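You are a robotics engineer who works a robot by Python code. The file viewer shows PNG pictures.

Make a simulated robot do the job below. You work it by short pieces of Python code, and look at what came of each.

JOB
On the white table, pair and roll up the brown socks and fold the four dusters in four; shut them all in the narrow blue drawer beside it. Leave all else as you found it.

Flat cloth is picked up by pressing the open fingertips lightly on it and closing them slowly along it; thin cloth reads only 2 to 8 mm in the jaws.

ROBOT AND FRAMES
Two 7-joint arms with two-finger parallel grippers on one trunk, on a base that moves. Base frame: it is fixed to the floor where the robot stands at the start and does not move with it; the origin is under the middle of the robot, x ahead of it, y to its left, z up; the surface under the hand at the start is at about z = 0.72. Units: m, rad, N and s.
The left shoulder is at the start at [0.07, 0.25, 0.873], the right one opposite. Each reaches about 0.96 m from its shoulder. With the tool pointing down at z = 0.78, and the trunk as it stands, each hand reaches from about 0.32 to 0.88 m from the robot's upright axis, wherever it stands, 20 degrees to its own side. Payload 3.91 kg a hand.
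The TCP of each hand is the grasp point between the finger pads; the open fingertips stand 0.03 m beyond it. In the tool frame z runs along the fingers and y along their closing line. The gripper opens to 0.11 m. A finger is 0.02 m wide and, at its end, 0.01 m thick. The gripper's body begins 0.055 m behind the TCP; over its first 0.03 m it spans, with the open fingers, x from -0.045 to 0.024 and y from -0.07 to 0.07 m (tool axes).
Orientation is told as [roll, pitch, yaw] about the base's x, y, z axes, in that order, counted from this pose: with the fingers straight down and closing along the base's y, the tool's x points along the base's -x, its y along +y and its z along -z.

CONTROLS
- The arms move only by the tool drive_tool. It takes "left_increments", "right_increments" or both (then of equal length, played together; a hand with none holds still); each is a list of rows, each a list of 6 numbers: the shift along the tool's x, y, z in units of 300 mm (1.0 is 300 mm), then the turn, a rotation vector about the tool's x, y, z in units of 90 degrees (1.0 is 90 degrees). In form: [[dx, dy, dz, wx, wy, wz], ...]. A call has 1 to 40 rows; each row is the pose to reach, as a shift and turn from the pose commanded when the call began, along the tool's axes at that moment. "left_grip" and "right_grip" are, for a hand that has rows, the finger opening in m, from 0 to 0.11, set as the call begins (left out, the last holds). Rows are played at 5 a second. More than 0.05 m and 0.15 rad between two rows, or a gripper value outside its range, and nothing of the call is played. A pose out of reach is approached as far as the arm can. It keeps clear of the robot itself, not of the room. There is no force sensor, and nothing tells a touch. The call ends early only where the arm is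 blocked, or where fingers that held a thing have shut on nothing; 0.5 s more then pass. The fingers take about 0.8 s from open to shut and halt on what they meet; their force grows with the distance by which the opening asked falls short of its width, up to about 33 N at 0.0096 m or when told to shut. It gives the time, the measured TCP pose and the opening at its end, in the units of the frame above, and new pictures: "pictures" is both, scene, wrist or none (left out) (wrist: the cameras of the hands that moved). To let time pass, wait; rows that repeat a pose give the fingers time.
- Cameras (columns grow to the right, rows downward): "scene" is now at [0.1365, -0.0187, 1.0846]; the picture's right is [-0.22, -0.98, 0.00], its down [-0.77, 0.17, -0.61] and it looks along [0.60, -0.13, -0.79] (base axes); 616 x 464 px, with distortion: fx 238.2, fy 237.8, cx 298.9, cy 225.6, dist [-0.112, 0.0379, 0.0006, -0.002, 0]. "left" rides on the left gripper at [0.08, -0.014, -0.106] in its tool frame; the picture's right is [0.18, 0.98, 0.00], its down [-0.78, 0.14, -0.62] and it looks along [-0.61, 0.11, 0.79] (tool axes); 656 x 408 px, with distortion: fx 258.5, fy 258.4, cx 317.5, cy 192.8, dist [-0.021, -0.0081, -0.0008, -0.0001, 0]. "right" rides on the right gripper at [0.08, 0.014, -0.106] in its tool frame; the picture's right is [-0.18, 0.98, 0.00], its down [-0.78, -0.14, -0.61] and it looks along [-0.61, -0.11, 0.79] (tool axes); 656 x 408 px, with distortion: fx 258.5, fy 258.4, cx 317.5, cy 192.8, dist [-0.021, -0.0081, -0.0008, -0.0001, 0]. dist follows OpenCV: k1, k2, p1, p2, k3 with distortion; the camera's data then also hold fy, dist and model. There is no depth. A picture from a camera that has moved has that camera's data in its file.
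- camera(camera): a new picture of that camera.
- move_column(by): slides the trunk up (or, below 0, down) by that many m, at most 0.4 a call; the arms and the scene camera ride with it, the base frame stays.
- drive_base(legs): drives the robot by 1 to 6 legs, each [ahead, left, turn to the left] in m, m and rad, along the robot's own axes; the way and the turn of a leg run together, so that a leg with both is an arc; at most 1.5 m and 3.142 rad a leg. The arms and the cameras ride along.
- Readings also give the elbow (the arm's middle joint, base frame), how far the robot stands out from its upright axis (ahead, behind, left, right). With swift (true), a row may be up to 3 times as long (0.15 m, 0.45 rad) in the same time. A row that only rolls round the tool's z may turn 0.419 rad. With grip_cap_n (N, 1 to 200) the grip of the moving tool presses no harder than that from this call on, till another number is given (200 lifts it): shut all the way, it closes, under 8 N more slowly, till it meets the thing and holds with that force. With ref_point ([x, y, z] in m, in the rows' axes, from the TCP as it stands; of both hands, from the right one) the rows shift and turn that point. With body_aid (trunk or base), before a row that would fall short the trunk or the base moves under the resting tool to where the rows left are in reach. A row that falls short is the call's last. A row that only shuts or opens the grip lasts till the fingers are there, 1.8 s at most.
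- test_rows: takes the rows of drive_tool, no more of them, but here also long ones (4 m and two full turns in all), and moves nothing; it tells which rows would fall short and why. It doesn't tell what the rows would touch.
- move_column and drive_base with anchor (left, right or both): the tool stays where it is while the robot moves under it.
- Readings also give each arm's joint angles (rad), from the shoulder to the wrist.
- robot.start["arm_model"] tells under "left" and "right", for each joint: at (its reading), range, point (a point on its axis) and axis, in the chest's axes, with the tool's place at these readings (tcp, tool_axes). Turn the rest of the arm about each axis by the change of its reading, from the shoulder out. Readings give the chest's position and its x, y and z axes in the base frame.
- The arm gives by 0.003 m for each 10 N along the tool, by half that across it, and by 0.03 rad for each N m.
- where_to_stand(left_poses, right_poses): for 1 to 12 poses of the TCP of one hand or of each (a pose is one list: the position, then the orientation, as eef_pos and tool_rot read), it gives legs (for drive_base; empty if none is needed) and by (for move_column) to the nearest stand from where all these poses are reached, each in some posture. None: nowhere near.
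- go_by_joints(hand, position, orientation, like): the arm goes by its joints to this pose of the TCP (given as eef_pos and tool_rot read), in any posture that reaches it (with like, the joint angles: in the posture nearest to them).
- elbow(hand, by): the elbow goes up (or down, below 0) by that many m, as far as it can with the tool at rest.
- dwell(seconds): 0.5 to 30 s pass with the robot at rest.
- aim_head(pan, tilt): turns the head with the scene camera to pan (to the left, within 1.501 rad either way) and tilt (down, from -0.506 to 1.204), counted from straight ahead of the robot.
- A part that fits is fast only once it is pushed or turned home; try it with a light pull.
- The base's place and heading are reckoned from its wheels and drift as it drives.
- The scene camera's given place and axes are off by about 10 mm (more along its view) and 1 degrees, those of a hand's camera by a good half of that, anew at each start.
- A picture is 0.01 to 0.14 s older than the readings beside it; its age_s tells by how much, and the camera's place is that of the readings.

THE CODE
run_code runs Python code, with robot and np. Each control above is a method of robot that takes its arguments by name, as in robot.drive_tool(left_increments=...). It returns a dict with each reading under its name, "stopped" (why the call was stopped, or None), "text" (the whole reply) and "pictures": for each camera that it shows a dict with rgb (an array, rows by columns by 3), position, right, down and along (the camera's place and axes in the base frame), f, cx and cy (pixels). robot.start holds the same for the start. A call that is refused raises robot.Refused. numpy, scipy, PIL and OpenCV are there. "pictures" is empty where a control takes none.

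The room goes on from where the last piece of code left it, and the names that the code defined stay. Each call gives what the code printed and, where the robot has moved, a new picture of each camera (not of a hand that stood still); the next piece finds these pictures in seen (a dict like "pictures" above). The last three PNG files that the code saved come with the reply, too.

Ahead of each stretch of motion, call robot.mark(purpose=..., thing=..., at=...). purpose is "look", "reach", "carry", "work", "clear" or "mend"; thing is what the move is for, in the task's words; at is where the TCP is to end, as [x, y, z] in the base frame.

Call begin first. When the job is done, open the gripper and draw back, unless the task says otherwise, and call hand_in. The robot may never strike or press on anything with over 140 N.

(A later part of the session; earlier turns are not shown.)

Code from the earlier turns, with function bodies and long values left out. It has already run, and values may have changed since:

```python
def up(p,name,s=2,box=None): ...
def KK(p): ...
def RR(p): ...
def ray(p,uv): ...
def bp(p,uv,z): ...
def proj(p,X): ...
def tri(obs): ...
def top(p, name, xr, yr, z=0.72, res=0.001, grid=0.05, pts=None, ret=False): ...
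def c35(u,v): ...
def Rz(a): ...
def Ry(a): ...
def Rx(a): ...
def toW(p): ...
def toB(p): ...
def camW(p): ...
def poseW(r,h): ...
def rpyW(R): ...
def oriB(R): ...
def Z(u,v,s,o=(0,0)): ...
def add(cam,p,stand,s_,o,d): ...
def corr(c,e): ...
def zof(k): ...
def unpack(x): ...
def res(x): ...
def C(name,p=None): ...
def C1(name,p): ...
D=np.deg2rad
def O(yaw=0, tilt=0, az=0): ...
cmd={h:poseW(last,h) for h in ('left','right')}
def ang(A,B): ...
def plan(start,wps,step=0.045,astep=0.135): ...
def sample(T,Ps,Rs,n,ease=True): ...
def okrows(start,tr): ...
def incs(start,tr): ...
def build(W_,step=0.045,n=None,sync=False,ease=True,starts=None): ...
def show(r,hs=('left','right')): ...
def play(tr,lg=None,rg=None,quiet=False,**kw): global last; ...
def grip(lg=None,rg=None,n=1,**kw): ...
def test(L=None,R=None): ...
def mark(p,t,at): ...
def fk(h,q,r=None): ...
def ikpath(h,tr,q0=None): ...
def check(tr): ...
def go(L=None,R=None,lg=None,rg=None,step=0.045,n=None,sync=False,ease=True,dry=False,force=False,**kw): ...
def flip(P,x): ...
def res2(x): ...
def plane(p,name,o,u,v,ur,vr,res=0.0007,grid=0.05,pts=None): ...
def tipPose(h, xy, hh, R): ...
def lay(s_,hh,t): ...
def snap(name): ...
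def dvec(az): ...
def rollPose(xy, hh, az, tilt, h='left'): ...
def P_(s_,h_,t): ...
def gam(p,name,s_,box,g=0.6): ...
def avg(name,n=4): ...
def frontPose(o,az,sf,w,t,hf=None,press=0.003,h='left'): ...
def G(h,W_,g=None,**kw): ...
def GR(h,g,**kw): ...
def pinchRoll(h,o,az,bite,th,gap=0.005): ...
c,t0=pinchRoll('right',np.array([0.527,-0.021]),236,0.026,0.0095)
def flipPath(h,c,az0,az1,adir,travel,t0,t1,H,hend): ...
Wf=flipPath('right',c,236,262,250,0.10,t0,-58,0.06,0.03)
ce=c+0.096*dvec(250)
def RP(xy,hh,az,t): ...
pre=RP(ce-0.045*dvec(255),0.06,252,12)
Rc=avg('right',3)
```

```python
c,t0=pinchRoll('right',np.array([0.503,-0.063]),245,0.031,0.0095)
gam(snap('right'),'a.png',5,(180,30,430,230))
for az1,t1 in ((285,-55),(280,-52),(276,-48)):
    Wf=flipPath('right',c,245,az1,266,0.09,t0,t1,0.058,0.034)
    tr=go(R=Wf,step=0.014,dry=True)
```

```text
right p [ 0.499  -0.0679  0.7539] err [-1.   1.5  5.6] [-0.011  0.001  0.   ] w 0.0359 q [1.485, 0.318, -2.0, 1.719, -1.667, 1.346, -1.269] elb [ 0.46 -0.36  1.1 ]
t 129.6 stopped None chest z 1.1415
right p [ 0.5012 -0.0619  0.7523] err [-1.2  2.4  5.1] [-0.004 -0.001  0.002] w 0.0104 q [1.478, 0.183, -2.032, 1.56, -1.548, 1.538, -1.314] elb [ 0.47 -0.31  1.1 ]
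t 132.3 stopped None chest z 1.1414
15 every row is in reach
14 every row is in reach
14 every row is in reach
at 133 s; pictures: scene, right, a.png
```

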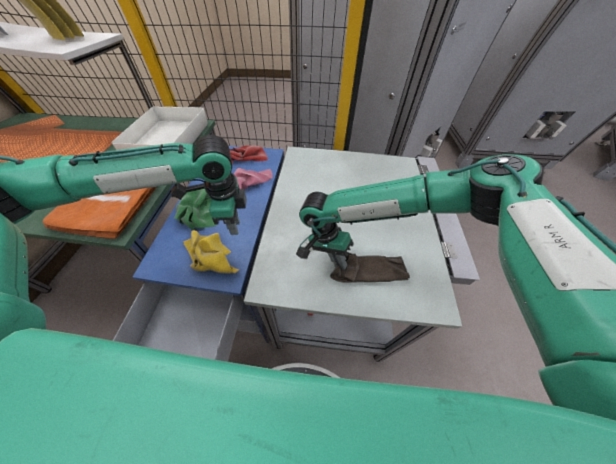

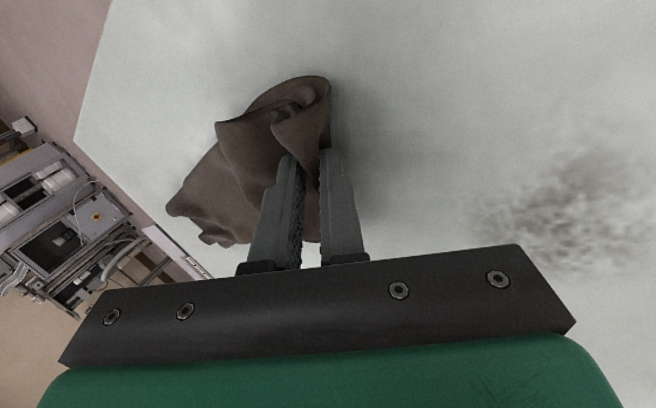

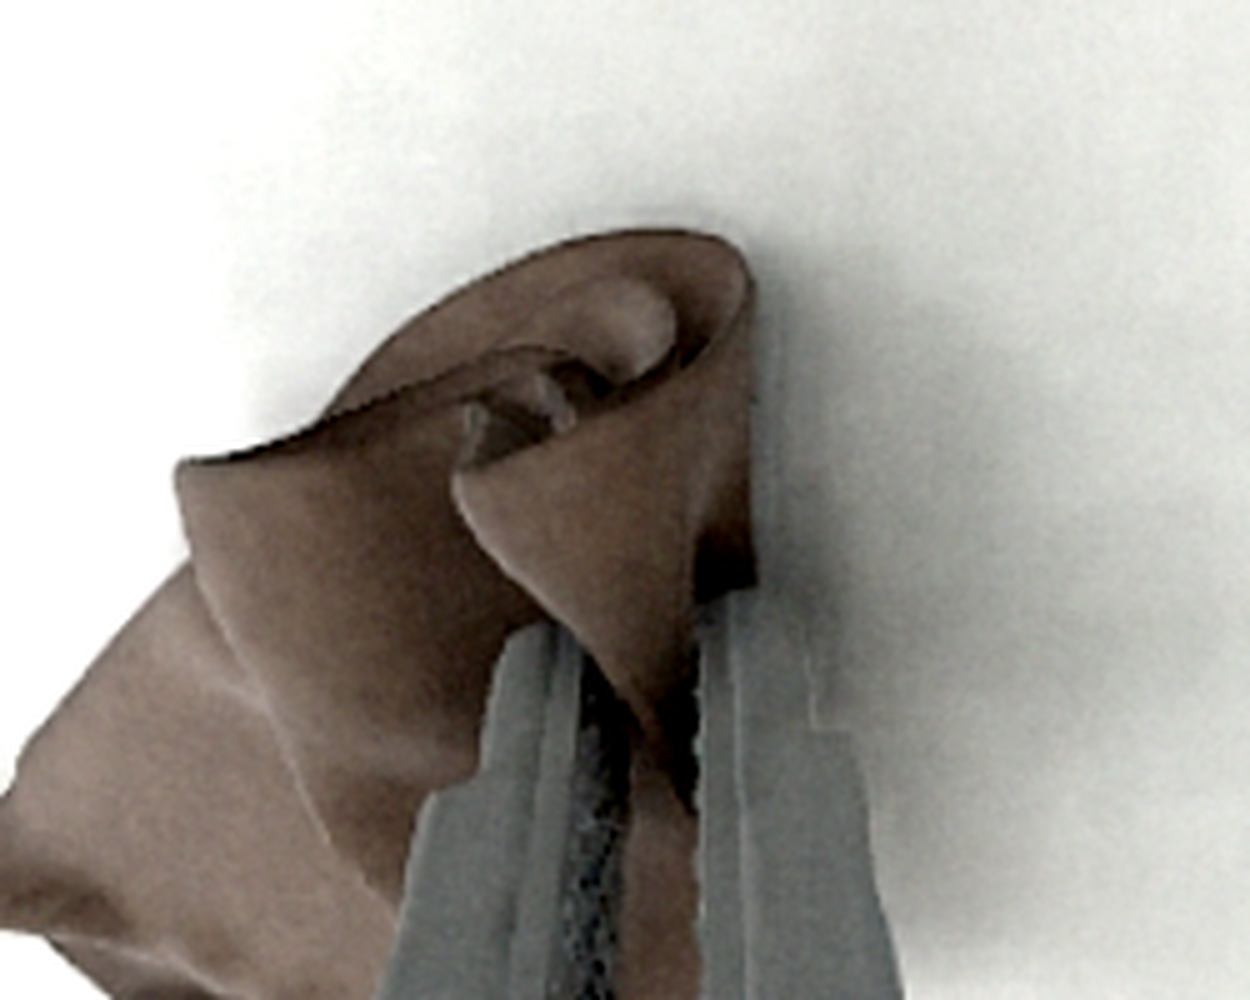

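```python
Wf=flipPath('right',c,245,283,266,0.09,t0,-56,0.058,0.036)
mark('work','roll up the brown socks',Wf[-1][0])
go(R=Wf,step=0.014)
gam(snap('right'),'a.png',5,(180,30,430,230)); gam(avg('scene',3),'c.png',10,(310,225,430,300))
```

```text
right p [ 0.4955 -0.1886  0.7685] err [-1.3  0.2  1.2] [-0.001  0.002 -0.003] w 0.0078 q [0.639, 0.915, -1.007, 1.712, -1.141, 1.108, -3.004] elb [ 0.23 -0.56  0.94]
t 136.1 stopped None chest z 1.1422
at 137 s; pictures: scene, right, a.png, c.png
```

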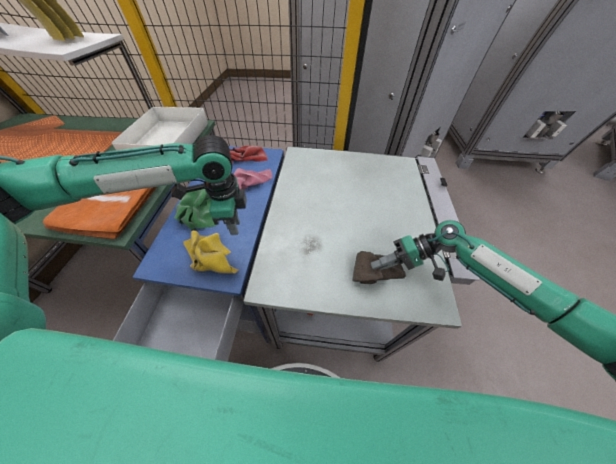

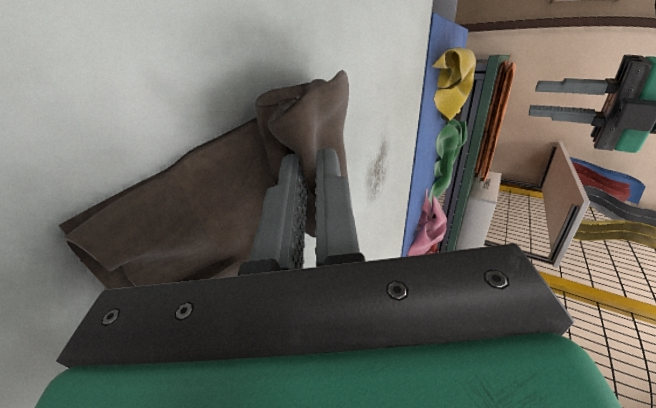

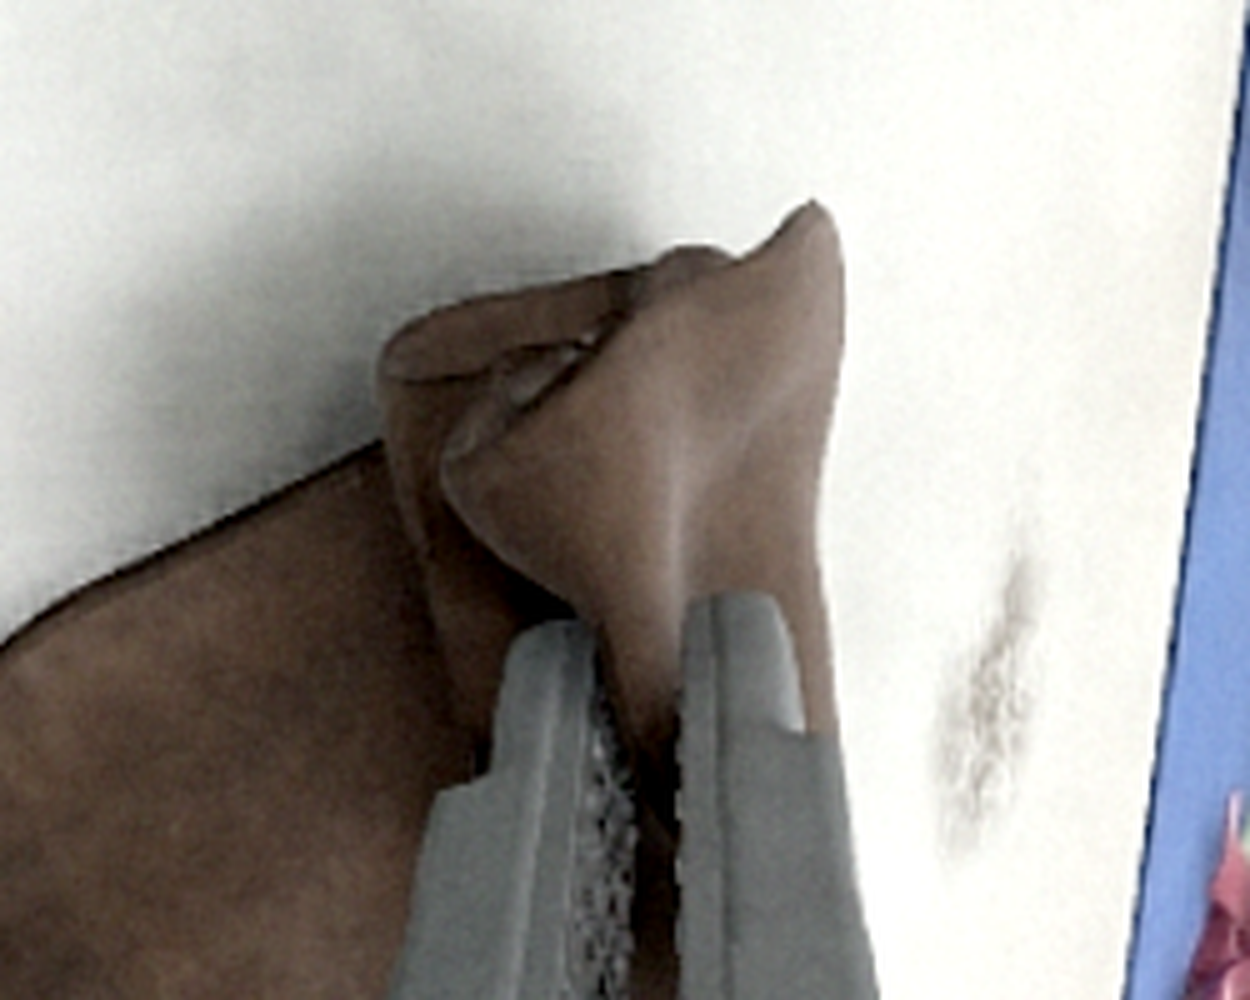

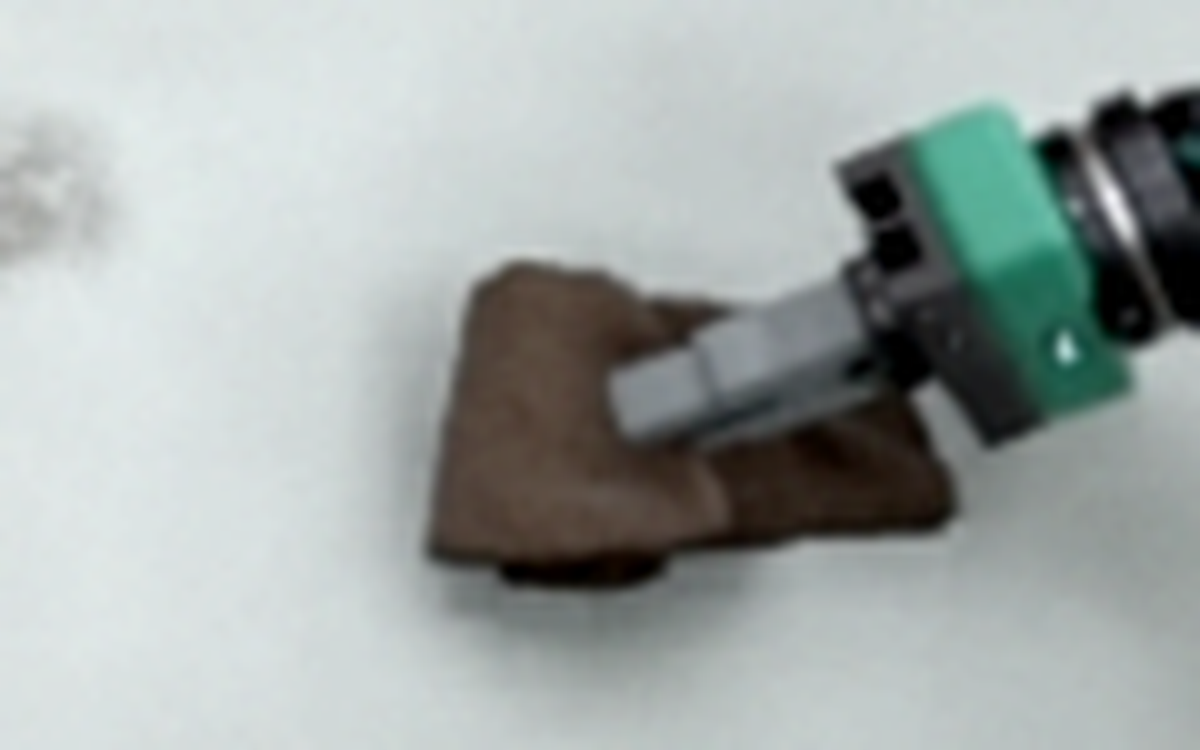

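```python
Rc=avg('right'); Sc=avg('scene',6); tip=cmd['right'][0]+0.03*cmd['right'][1][:,2]; d=dvec(275)
gam(Rc,'a.png',9,(235,55,365,190),g=0.5); gam(Sc,'b.png',16,(345,240,415,295),g=0.5)
for nm,a,b in (('foot',(385,370),(660,570)),('U',(440,465),(725,525)),('nose',(815,200),(430,552)),('core back',(690,250),(500,575))):
    X,e=tri([(Rc,Z(*a,5,(180,30))),(Sc,Z(*b,10,(310,225)))]); print(nm,'ahead',round((X-tip)[:2]@d,3),'side',round((X-tip)[0],3),'h',round(X[2]-0.715,3),e)
```

```text
foot ahead 0.007 side -0.035 h 0.012 [array([0.5, 0.8]), array([0. , 0.1])]
U ahead 0.021 side -0.029 h 0.033 [array([0.6, 0.9]), array([0. , 0.2])]
nose ahead -0.062 side -0.045 h 0.025 [array([1.9, 3.7]), array([0.1, 0.9])]
core back ahead -0.041 side -0.043 h 0.017 [array([-0.2, -0.4]), array([-0. , -0.1])]
at 137 s; pictures: a.png, b.png
```

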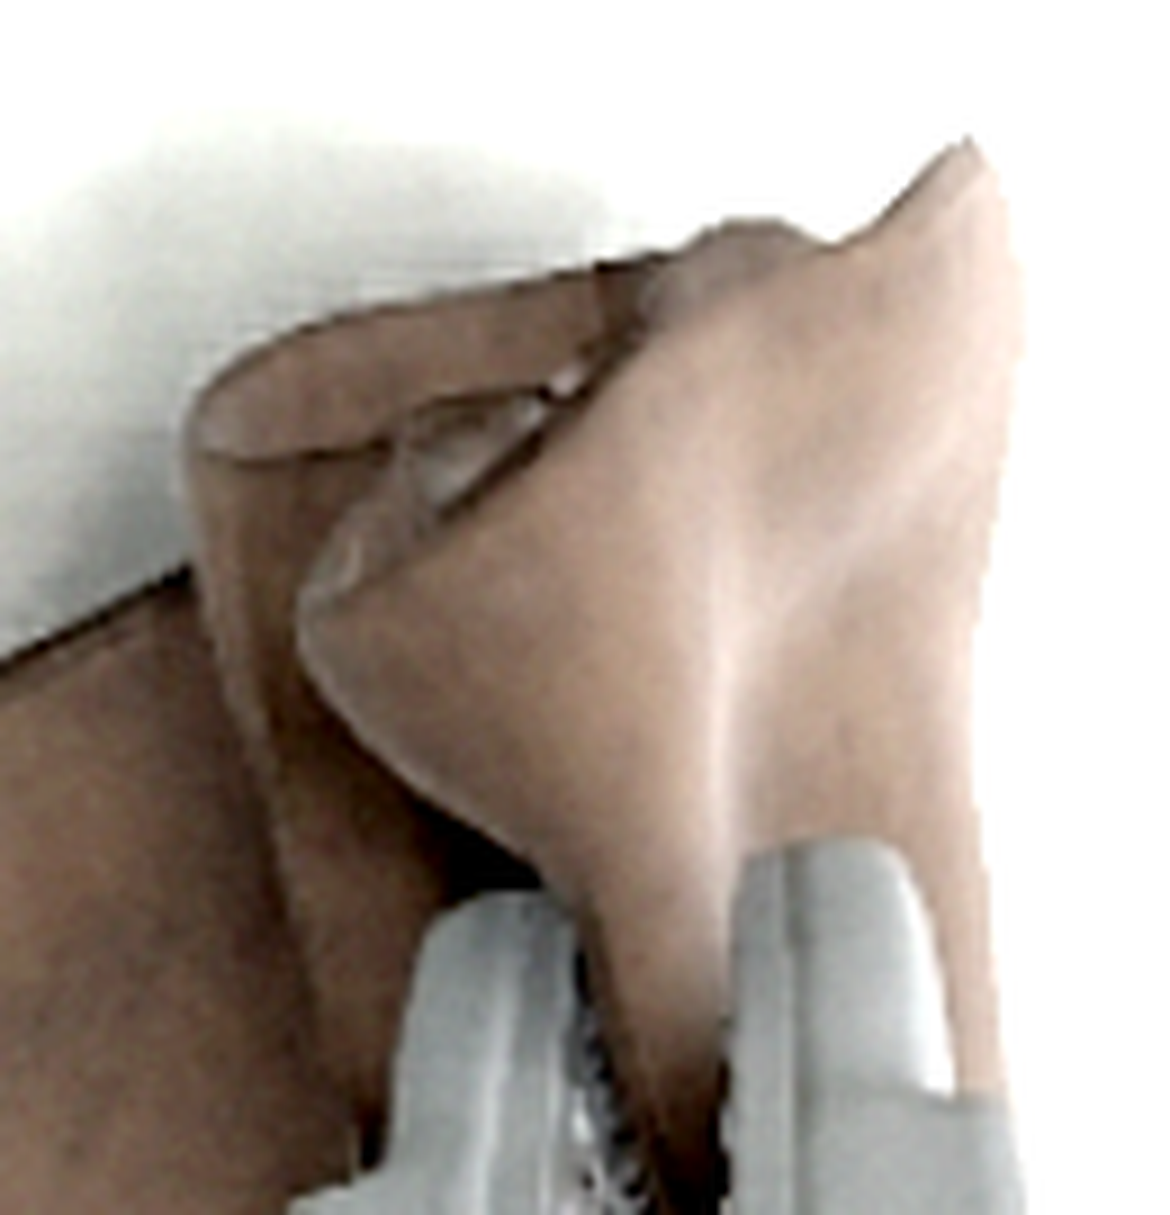

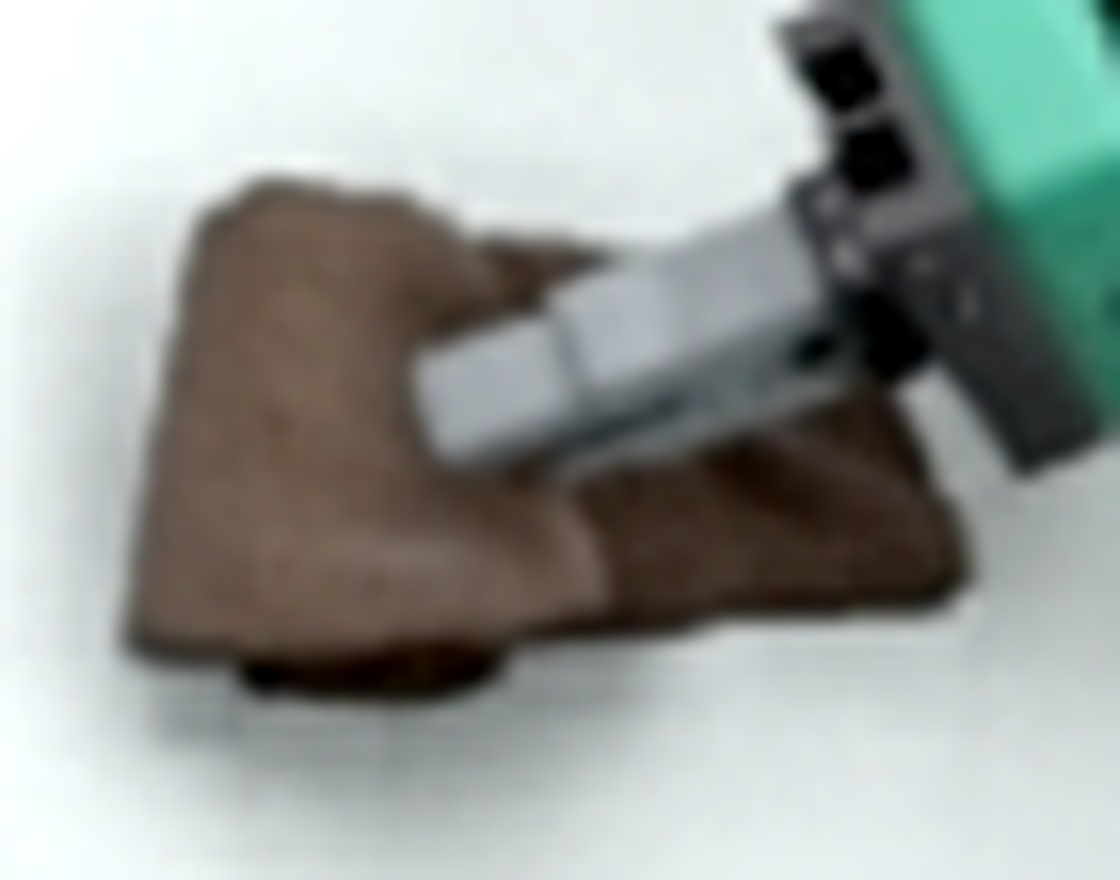

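```python
mark('mend','the sock roll',RP(c-0.008*dvec(245),0.018,247,30)[0])
go(R=[RP(c+0.06*dvec(266),0.047,274,-42),RP(c+0.028*dvec(266),0.05,260,-12),RP(c+0.002*dvec(266),0.033,250,16),RP(c-0.008*dvec(245),0.02,248,30)],step=0.014,quiet=True)
go(R=[RP(c-0.012*dvec(245),0.027,248,30)],rg=0.028,n=2,quiet=True,grip_cap_n=200)
go(R=[RP(c-0.012*dvec(245),0.05,249,24),RP(c+0.004*dvec(245),0.058,252,14)],rg=0.056,step=0.02)
Rc=avg('right',3); gam(Rc,'b.png',4,(150,0,450,220)); top(Rc,'c.png',(0.40,0.62),(-0.26,-0.02),z=0.732,res=0.0003,grid=0.02)
gam(avg('scene',3),'a.png',10,(310,225,430,300))
```

```text
right p [ 0.4978 -0.0711  0.803 ] err [-0.2  0.4  1.4] [ 0.    -0.004  0.   ] w 0.0559 q [1.374, 0.387, -1.737, 1.791, -1.768, 1.618, -1.388] elb [ 0.44 -0.38  1.06]
t 143.2 stopped None chest z 1.141
at 143 s; pictures: scene, right, b.png, c.png, a.png
```

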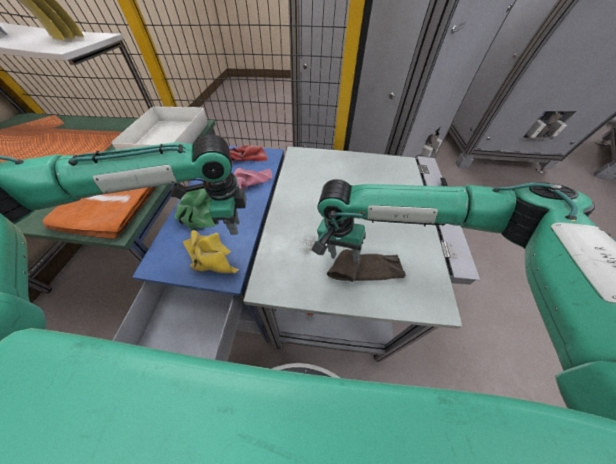

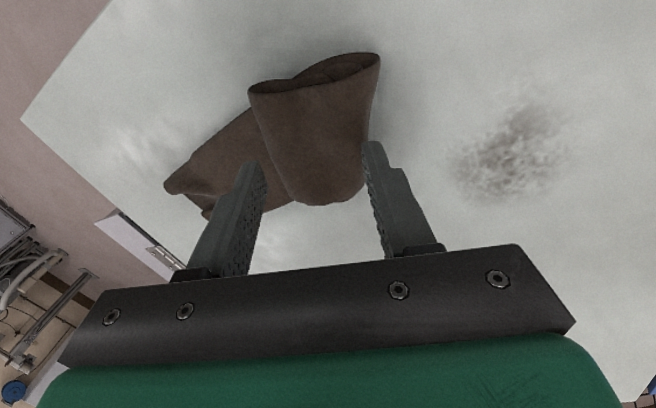

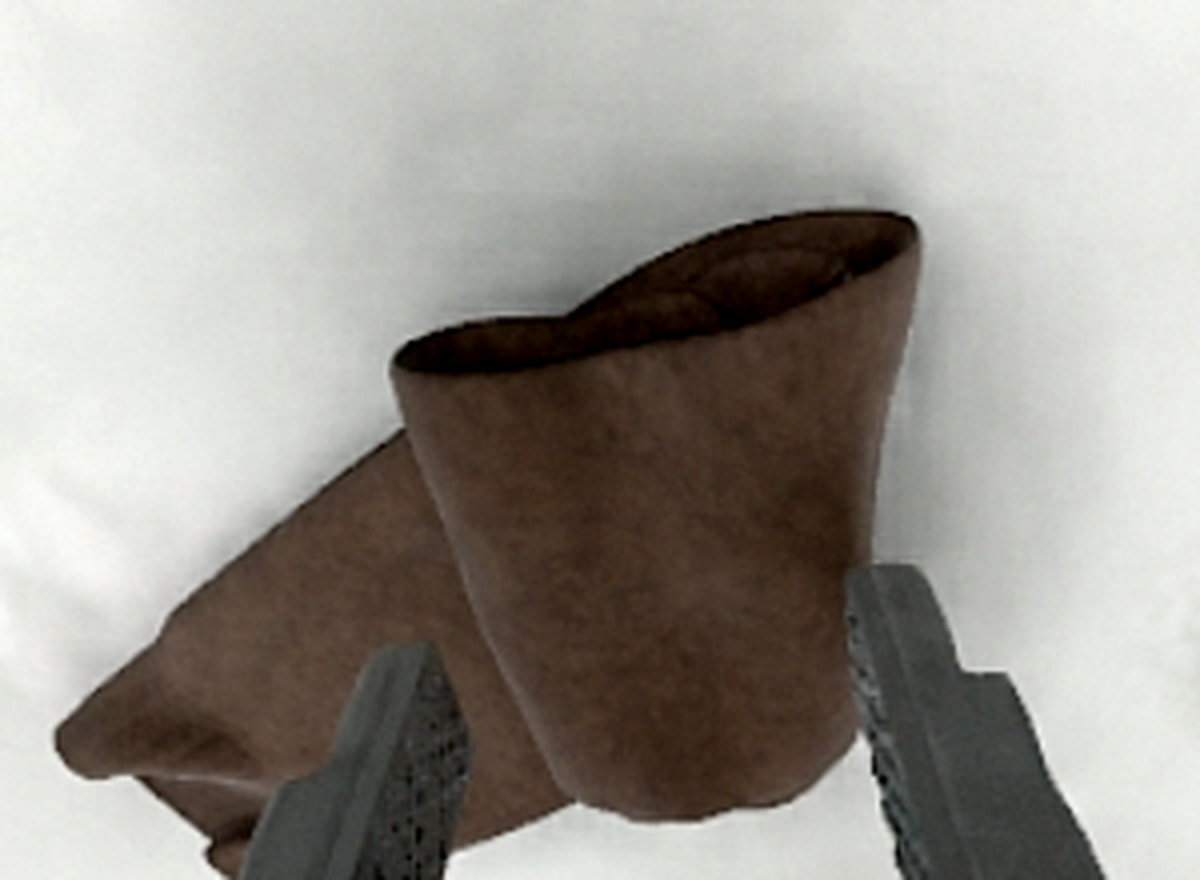

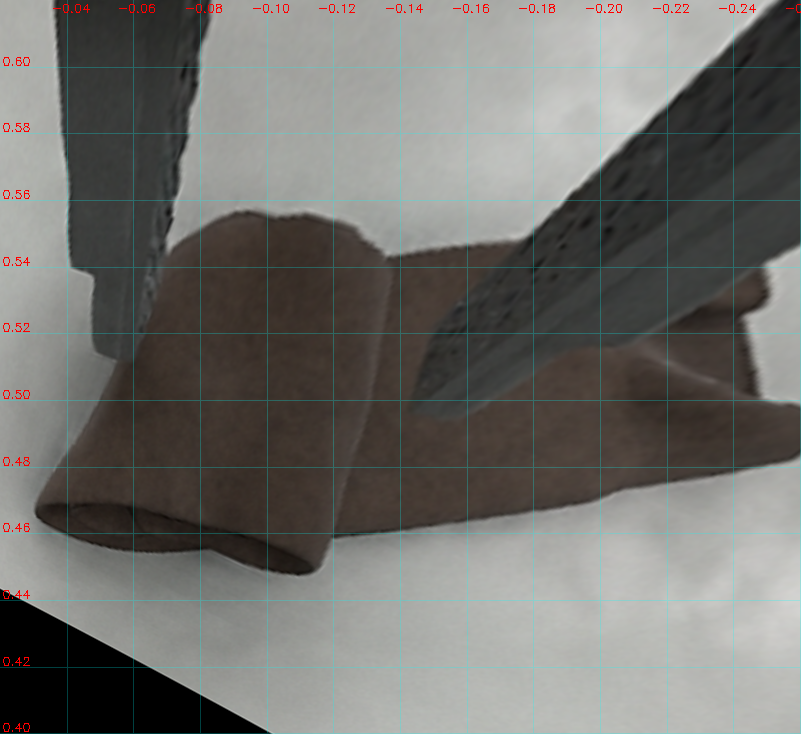

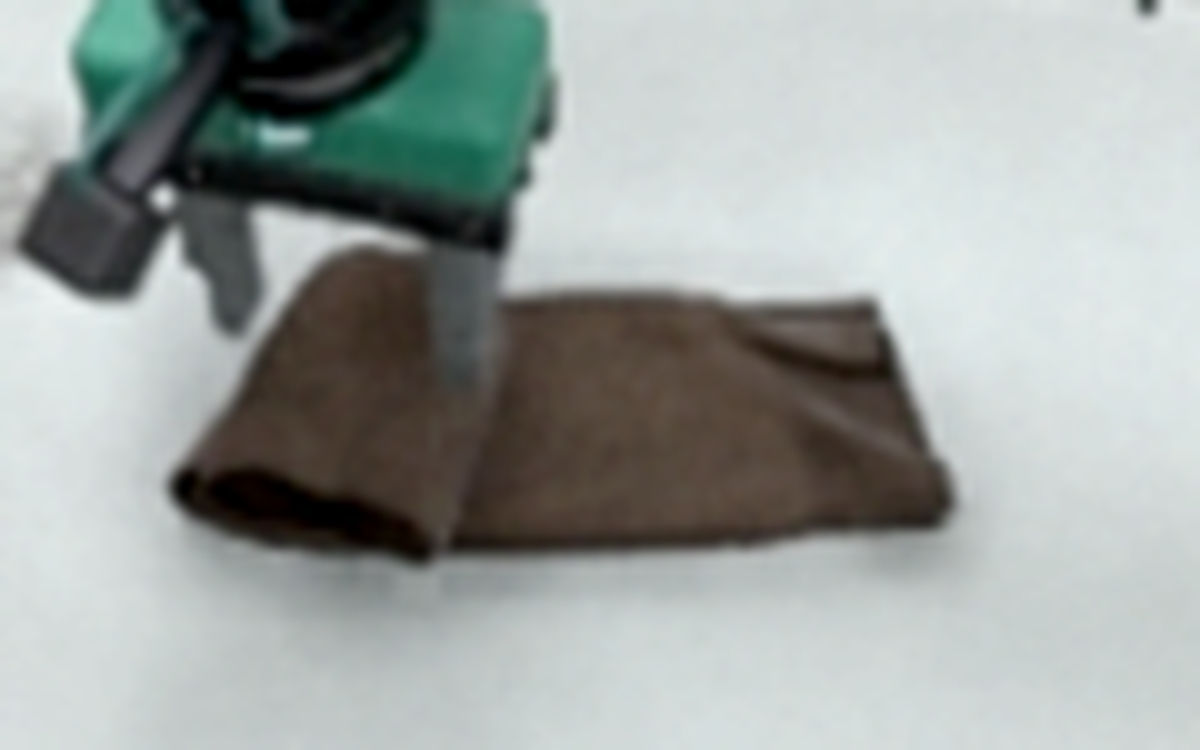

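```python
def deepPinch(h,o,az,bite,th,ws,back=0.008):
    def tl(w): return float(np.degrees(np.arcsin(min(0.6,th/(w+0.009)))))
    w0=bite+0.006
    G(h,[(*frontPose(o,az,bite,w0,tl(w0),hf=th+0.025,h=h),0.02),(*frontPose(o,az,bite,w0,tl(w0),hf=th-0.001,h=h),0.009)],w0)
    for i,w in enumerate(ws):
        sf=bite-back*(i+1)/len(ws)
        G(h,[frontPose(o,az,sf,w,tl(w),hf=th-0.001,h=h)],w,n=2 if i==len(ws)-1 else 1,ease=False,grip_cap_n=20,quiet=i<len(ws)-1)
    return o+(sf-w/2*np.cos(D(tl(w))))*dvec(az),tl(w)
mark('reach','the sock roll',RP(np.array([0.503,-0.08]),0.008,255,12)[0])
c,t0=deepPinch('right',np.array([0.504,-0.052]),256,0.054,0.013,[0.046,0.032,0.019])
gam(snap('right'),'a.png',5,(180,30,430,230))
GR('right',0.0,grip_cap_n=12)
gam(snap('right'),'b.png',5,(180,30,430,230)); print(c,t0)
```

```text
right p [ 0.4989 -0.0699  0.7535] err [-0.5  0.4  3.2] [-0.003 -0.001 -0.002] w 0.0596 q [1.306, 0.391, -1.777, 1.756, -1.862, 1.513, -1.468] elb [ 0.43 -0.39  1.04]
t 144.6 stopped None chest z 1.1412
right p [ 0.4981 -0.0736  0.7518] err [-0.1  1.3  3.1] [-0.002 -0.002 -0.001] w 0.02 q [1.332, 0.251, -1.85, 1.618, -1.782, 1.731, -1.459] elb [ 0.45 -0.33  1.04]
t 147.6 stopped None chest z 1.1411
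right p [ 0.4974 -0.0743  0.7517] err [-0.9  0.7  3. ] [-0.005 -0.001  0.   ] w 0.0159 q [1.332, 0.251, -1.852, 1.618, -1.78, 1.733, -1.459] elb [ 0.45 -0.33  1.04]
t 149.1 stopped None chest z 1.141
[ 0.4949 -0.0885] 27.664004496189346
at 149 s; pictures: scene, right, a.png, b.png
```

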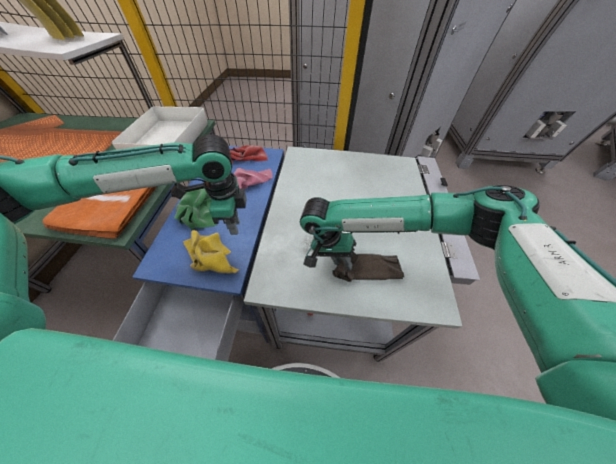

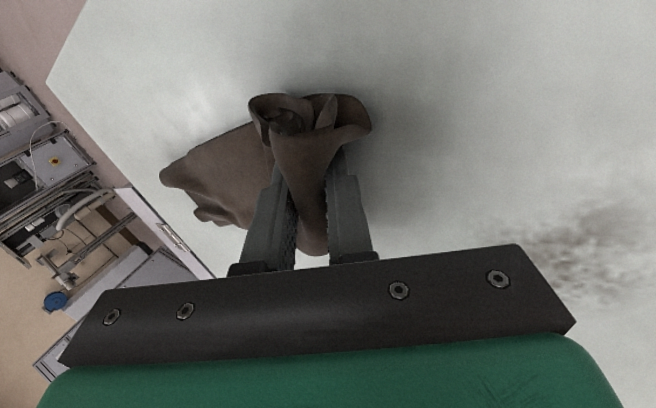

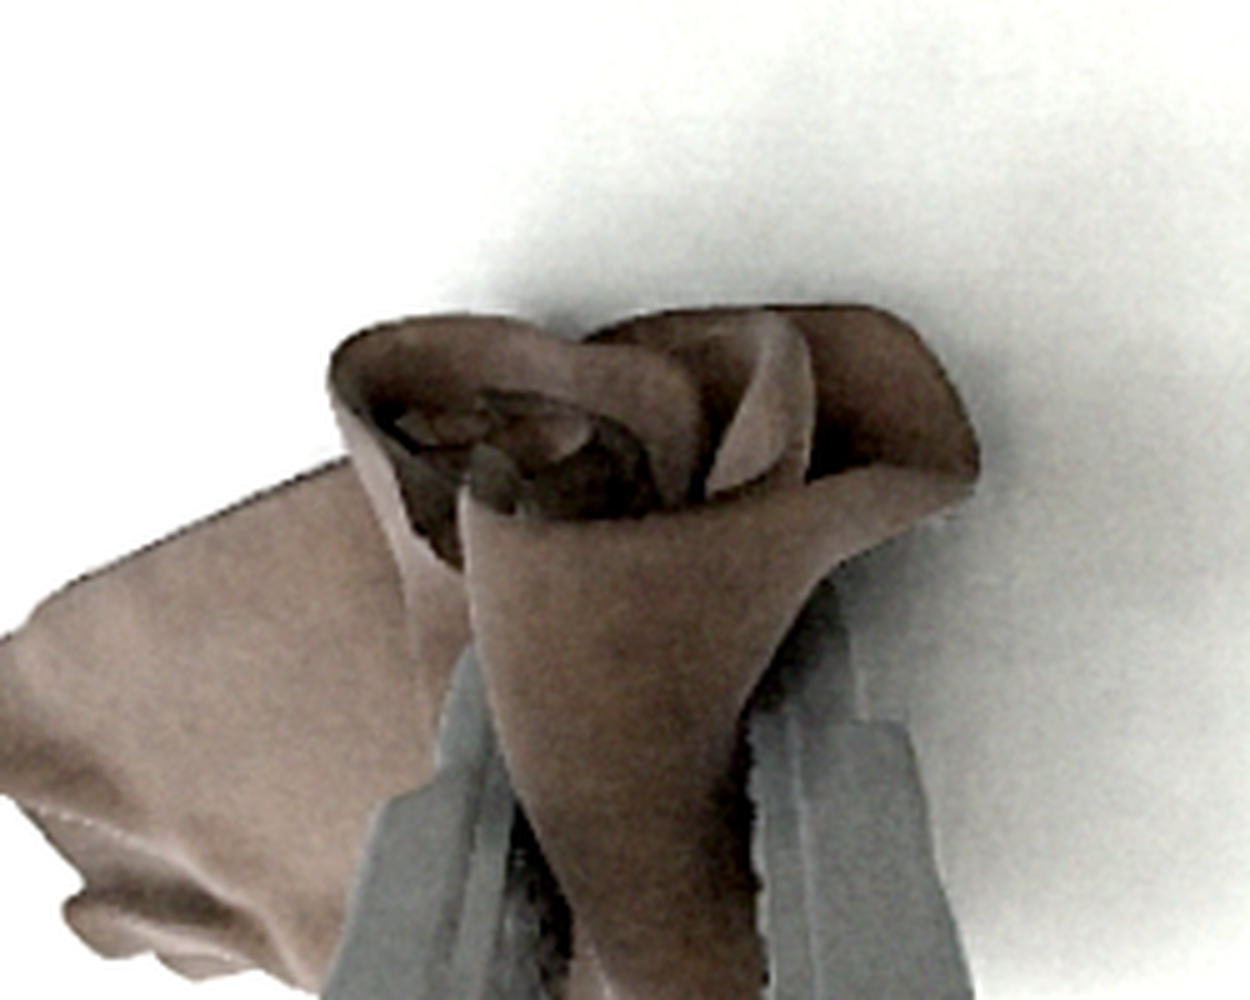

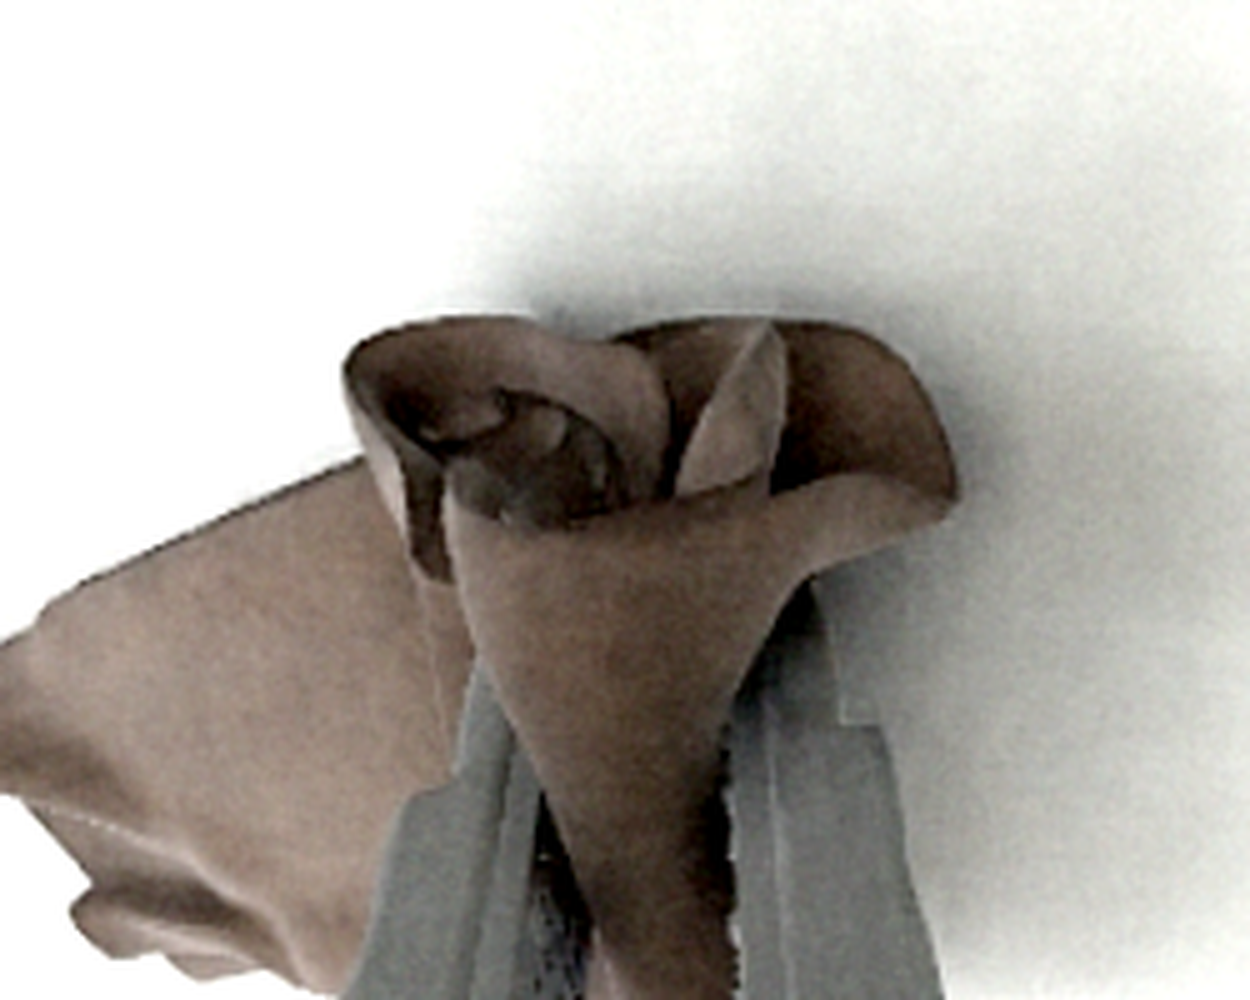

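```python
dd=dvec(266)
Wf=[RP(c+0.003*dd,0.022,257,15),RP(c+0.014*dd,0.038,261,-15),RP(c+0.033*dd,0.045,266,-45),RP(c+0.052*dd,0.043,270,-65)]
mark('work','roll up the brown socks',Wf[-1][0])
go(R=Wf,step=0.012)
Rc=avg('right',3); Sc=avg('scene',4); gam(Rc,'a.png',6,(210,40,400,200),g=0.5); gam(Sc,'b.png',14,(325,235,410,295),g=0.5)
```

```text
right p [ 0.4904 -0.1667  0.7708] err [-0.9  0.8  0.6] [-0.001  0.005 -0.003] w 0.0129 q [0.55, 0.953, -1.014, 1.789, -1.011, 0.82, -3.004] elb [ 0.21 -0.57  0.94]
t 152.9 stopped None chest z 1.1418
at 153 s; pictures: scene, right, a.png, b.png
```

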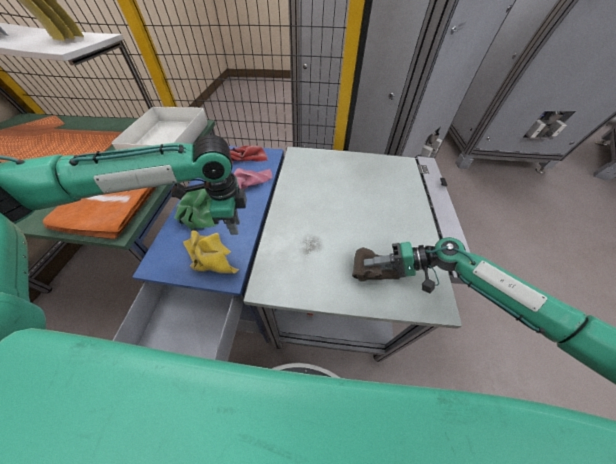

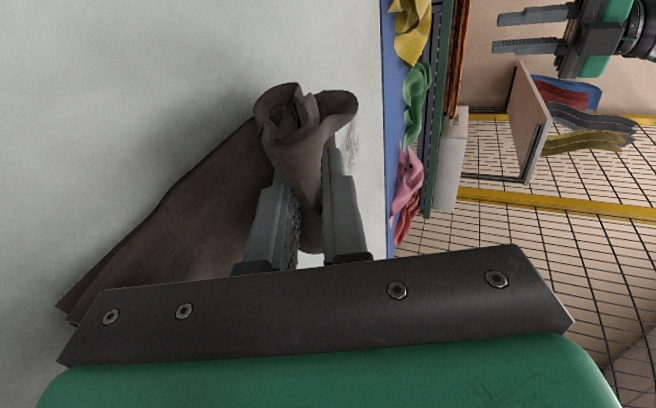

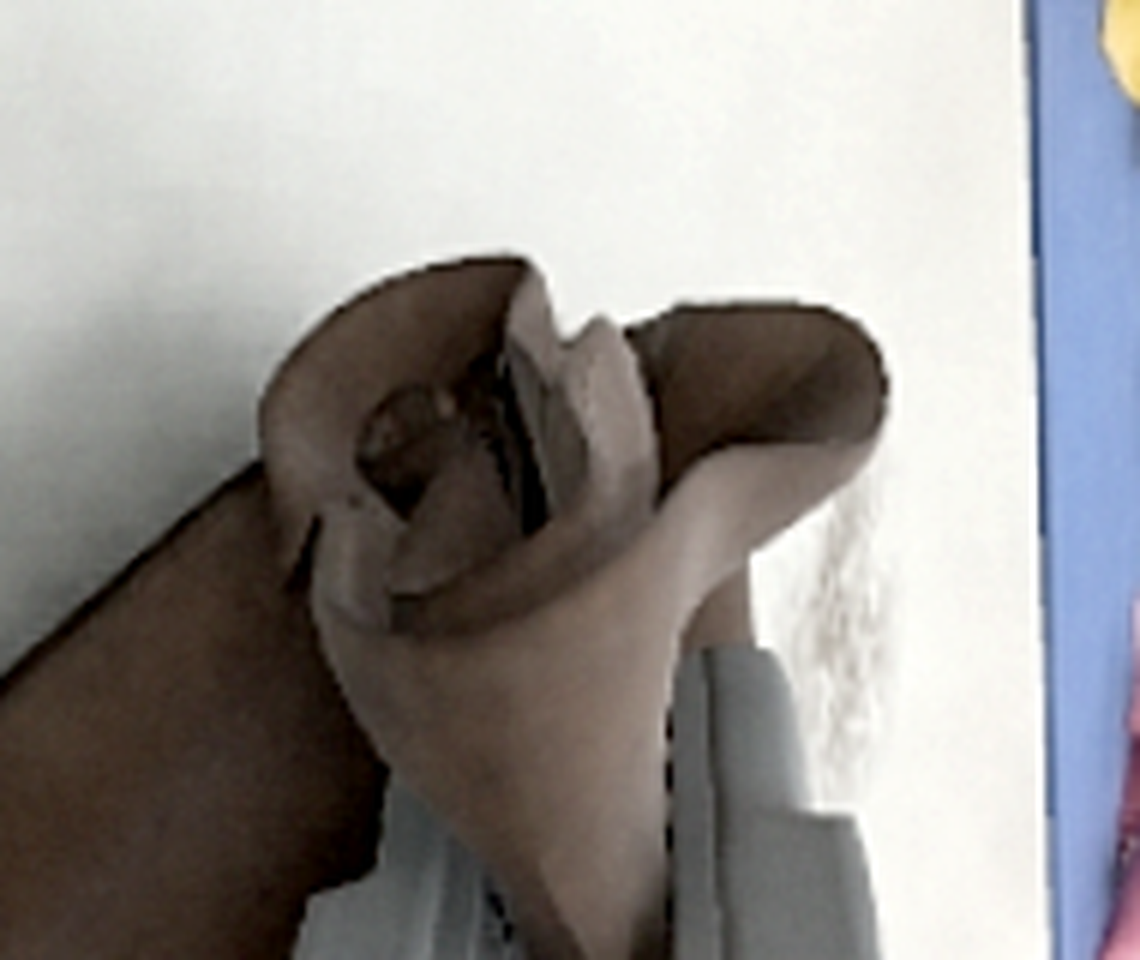

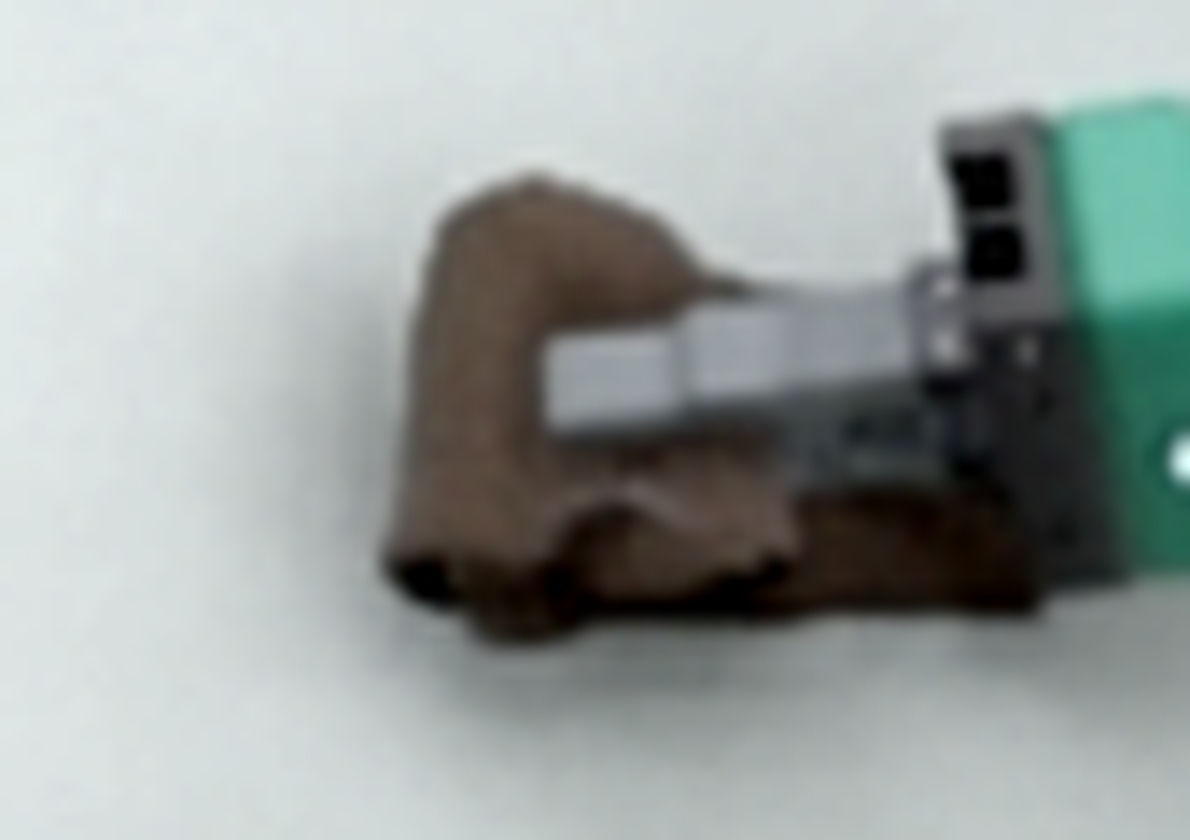

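```python
ce=c+0.064*dd
go(R=[RP(ce,0.037,270,-62)],step=0.006,quiet=True)
go(R=[RP(ce+0.008*dd,0.040,270,-62)],rg=0.028,n=2,quiet=True,grip_cap_n=200)
pre=RP(ce-0.012*dd,0.062,268,12)
mark('reach','the sock roll',pre[0])
go(R=[RP(ce+0.05*dd,0.058,269,-55),RP(ce+0.03*dd,0.08,268,-22),pre],rg=0.034,step=0.025)
Rc=avg('right',3); gam(Rc,'b.png',4,(150,0,450,220)); top(Rc,'c.png',(0.40,0.62),(-0.30,-0.06),z=0.735,res=0.0003,grid=0.02)
gam(avg('scene',3),'a.png',10,(310,225,430,300))
```

```text
right p [ 0.4907 -0.1338  0.8067] err [-0.8  0.3  0.9] [ 0. -0. -0.] w 0.034 q [1.159, 0.572, -1.485, 1.939, -1.984, 1.768, -1.758] elb [ 0.39 -0.45  1.  ]
t 158.3 stopped None chest z 1.1418
at 158 s; pictures: scene, right, b.png, c.png, a.png
```

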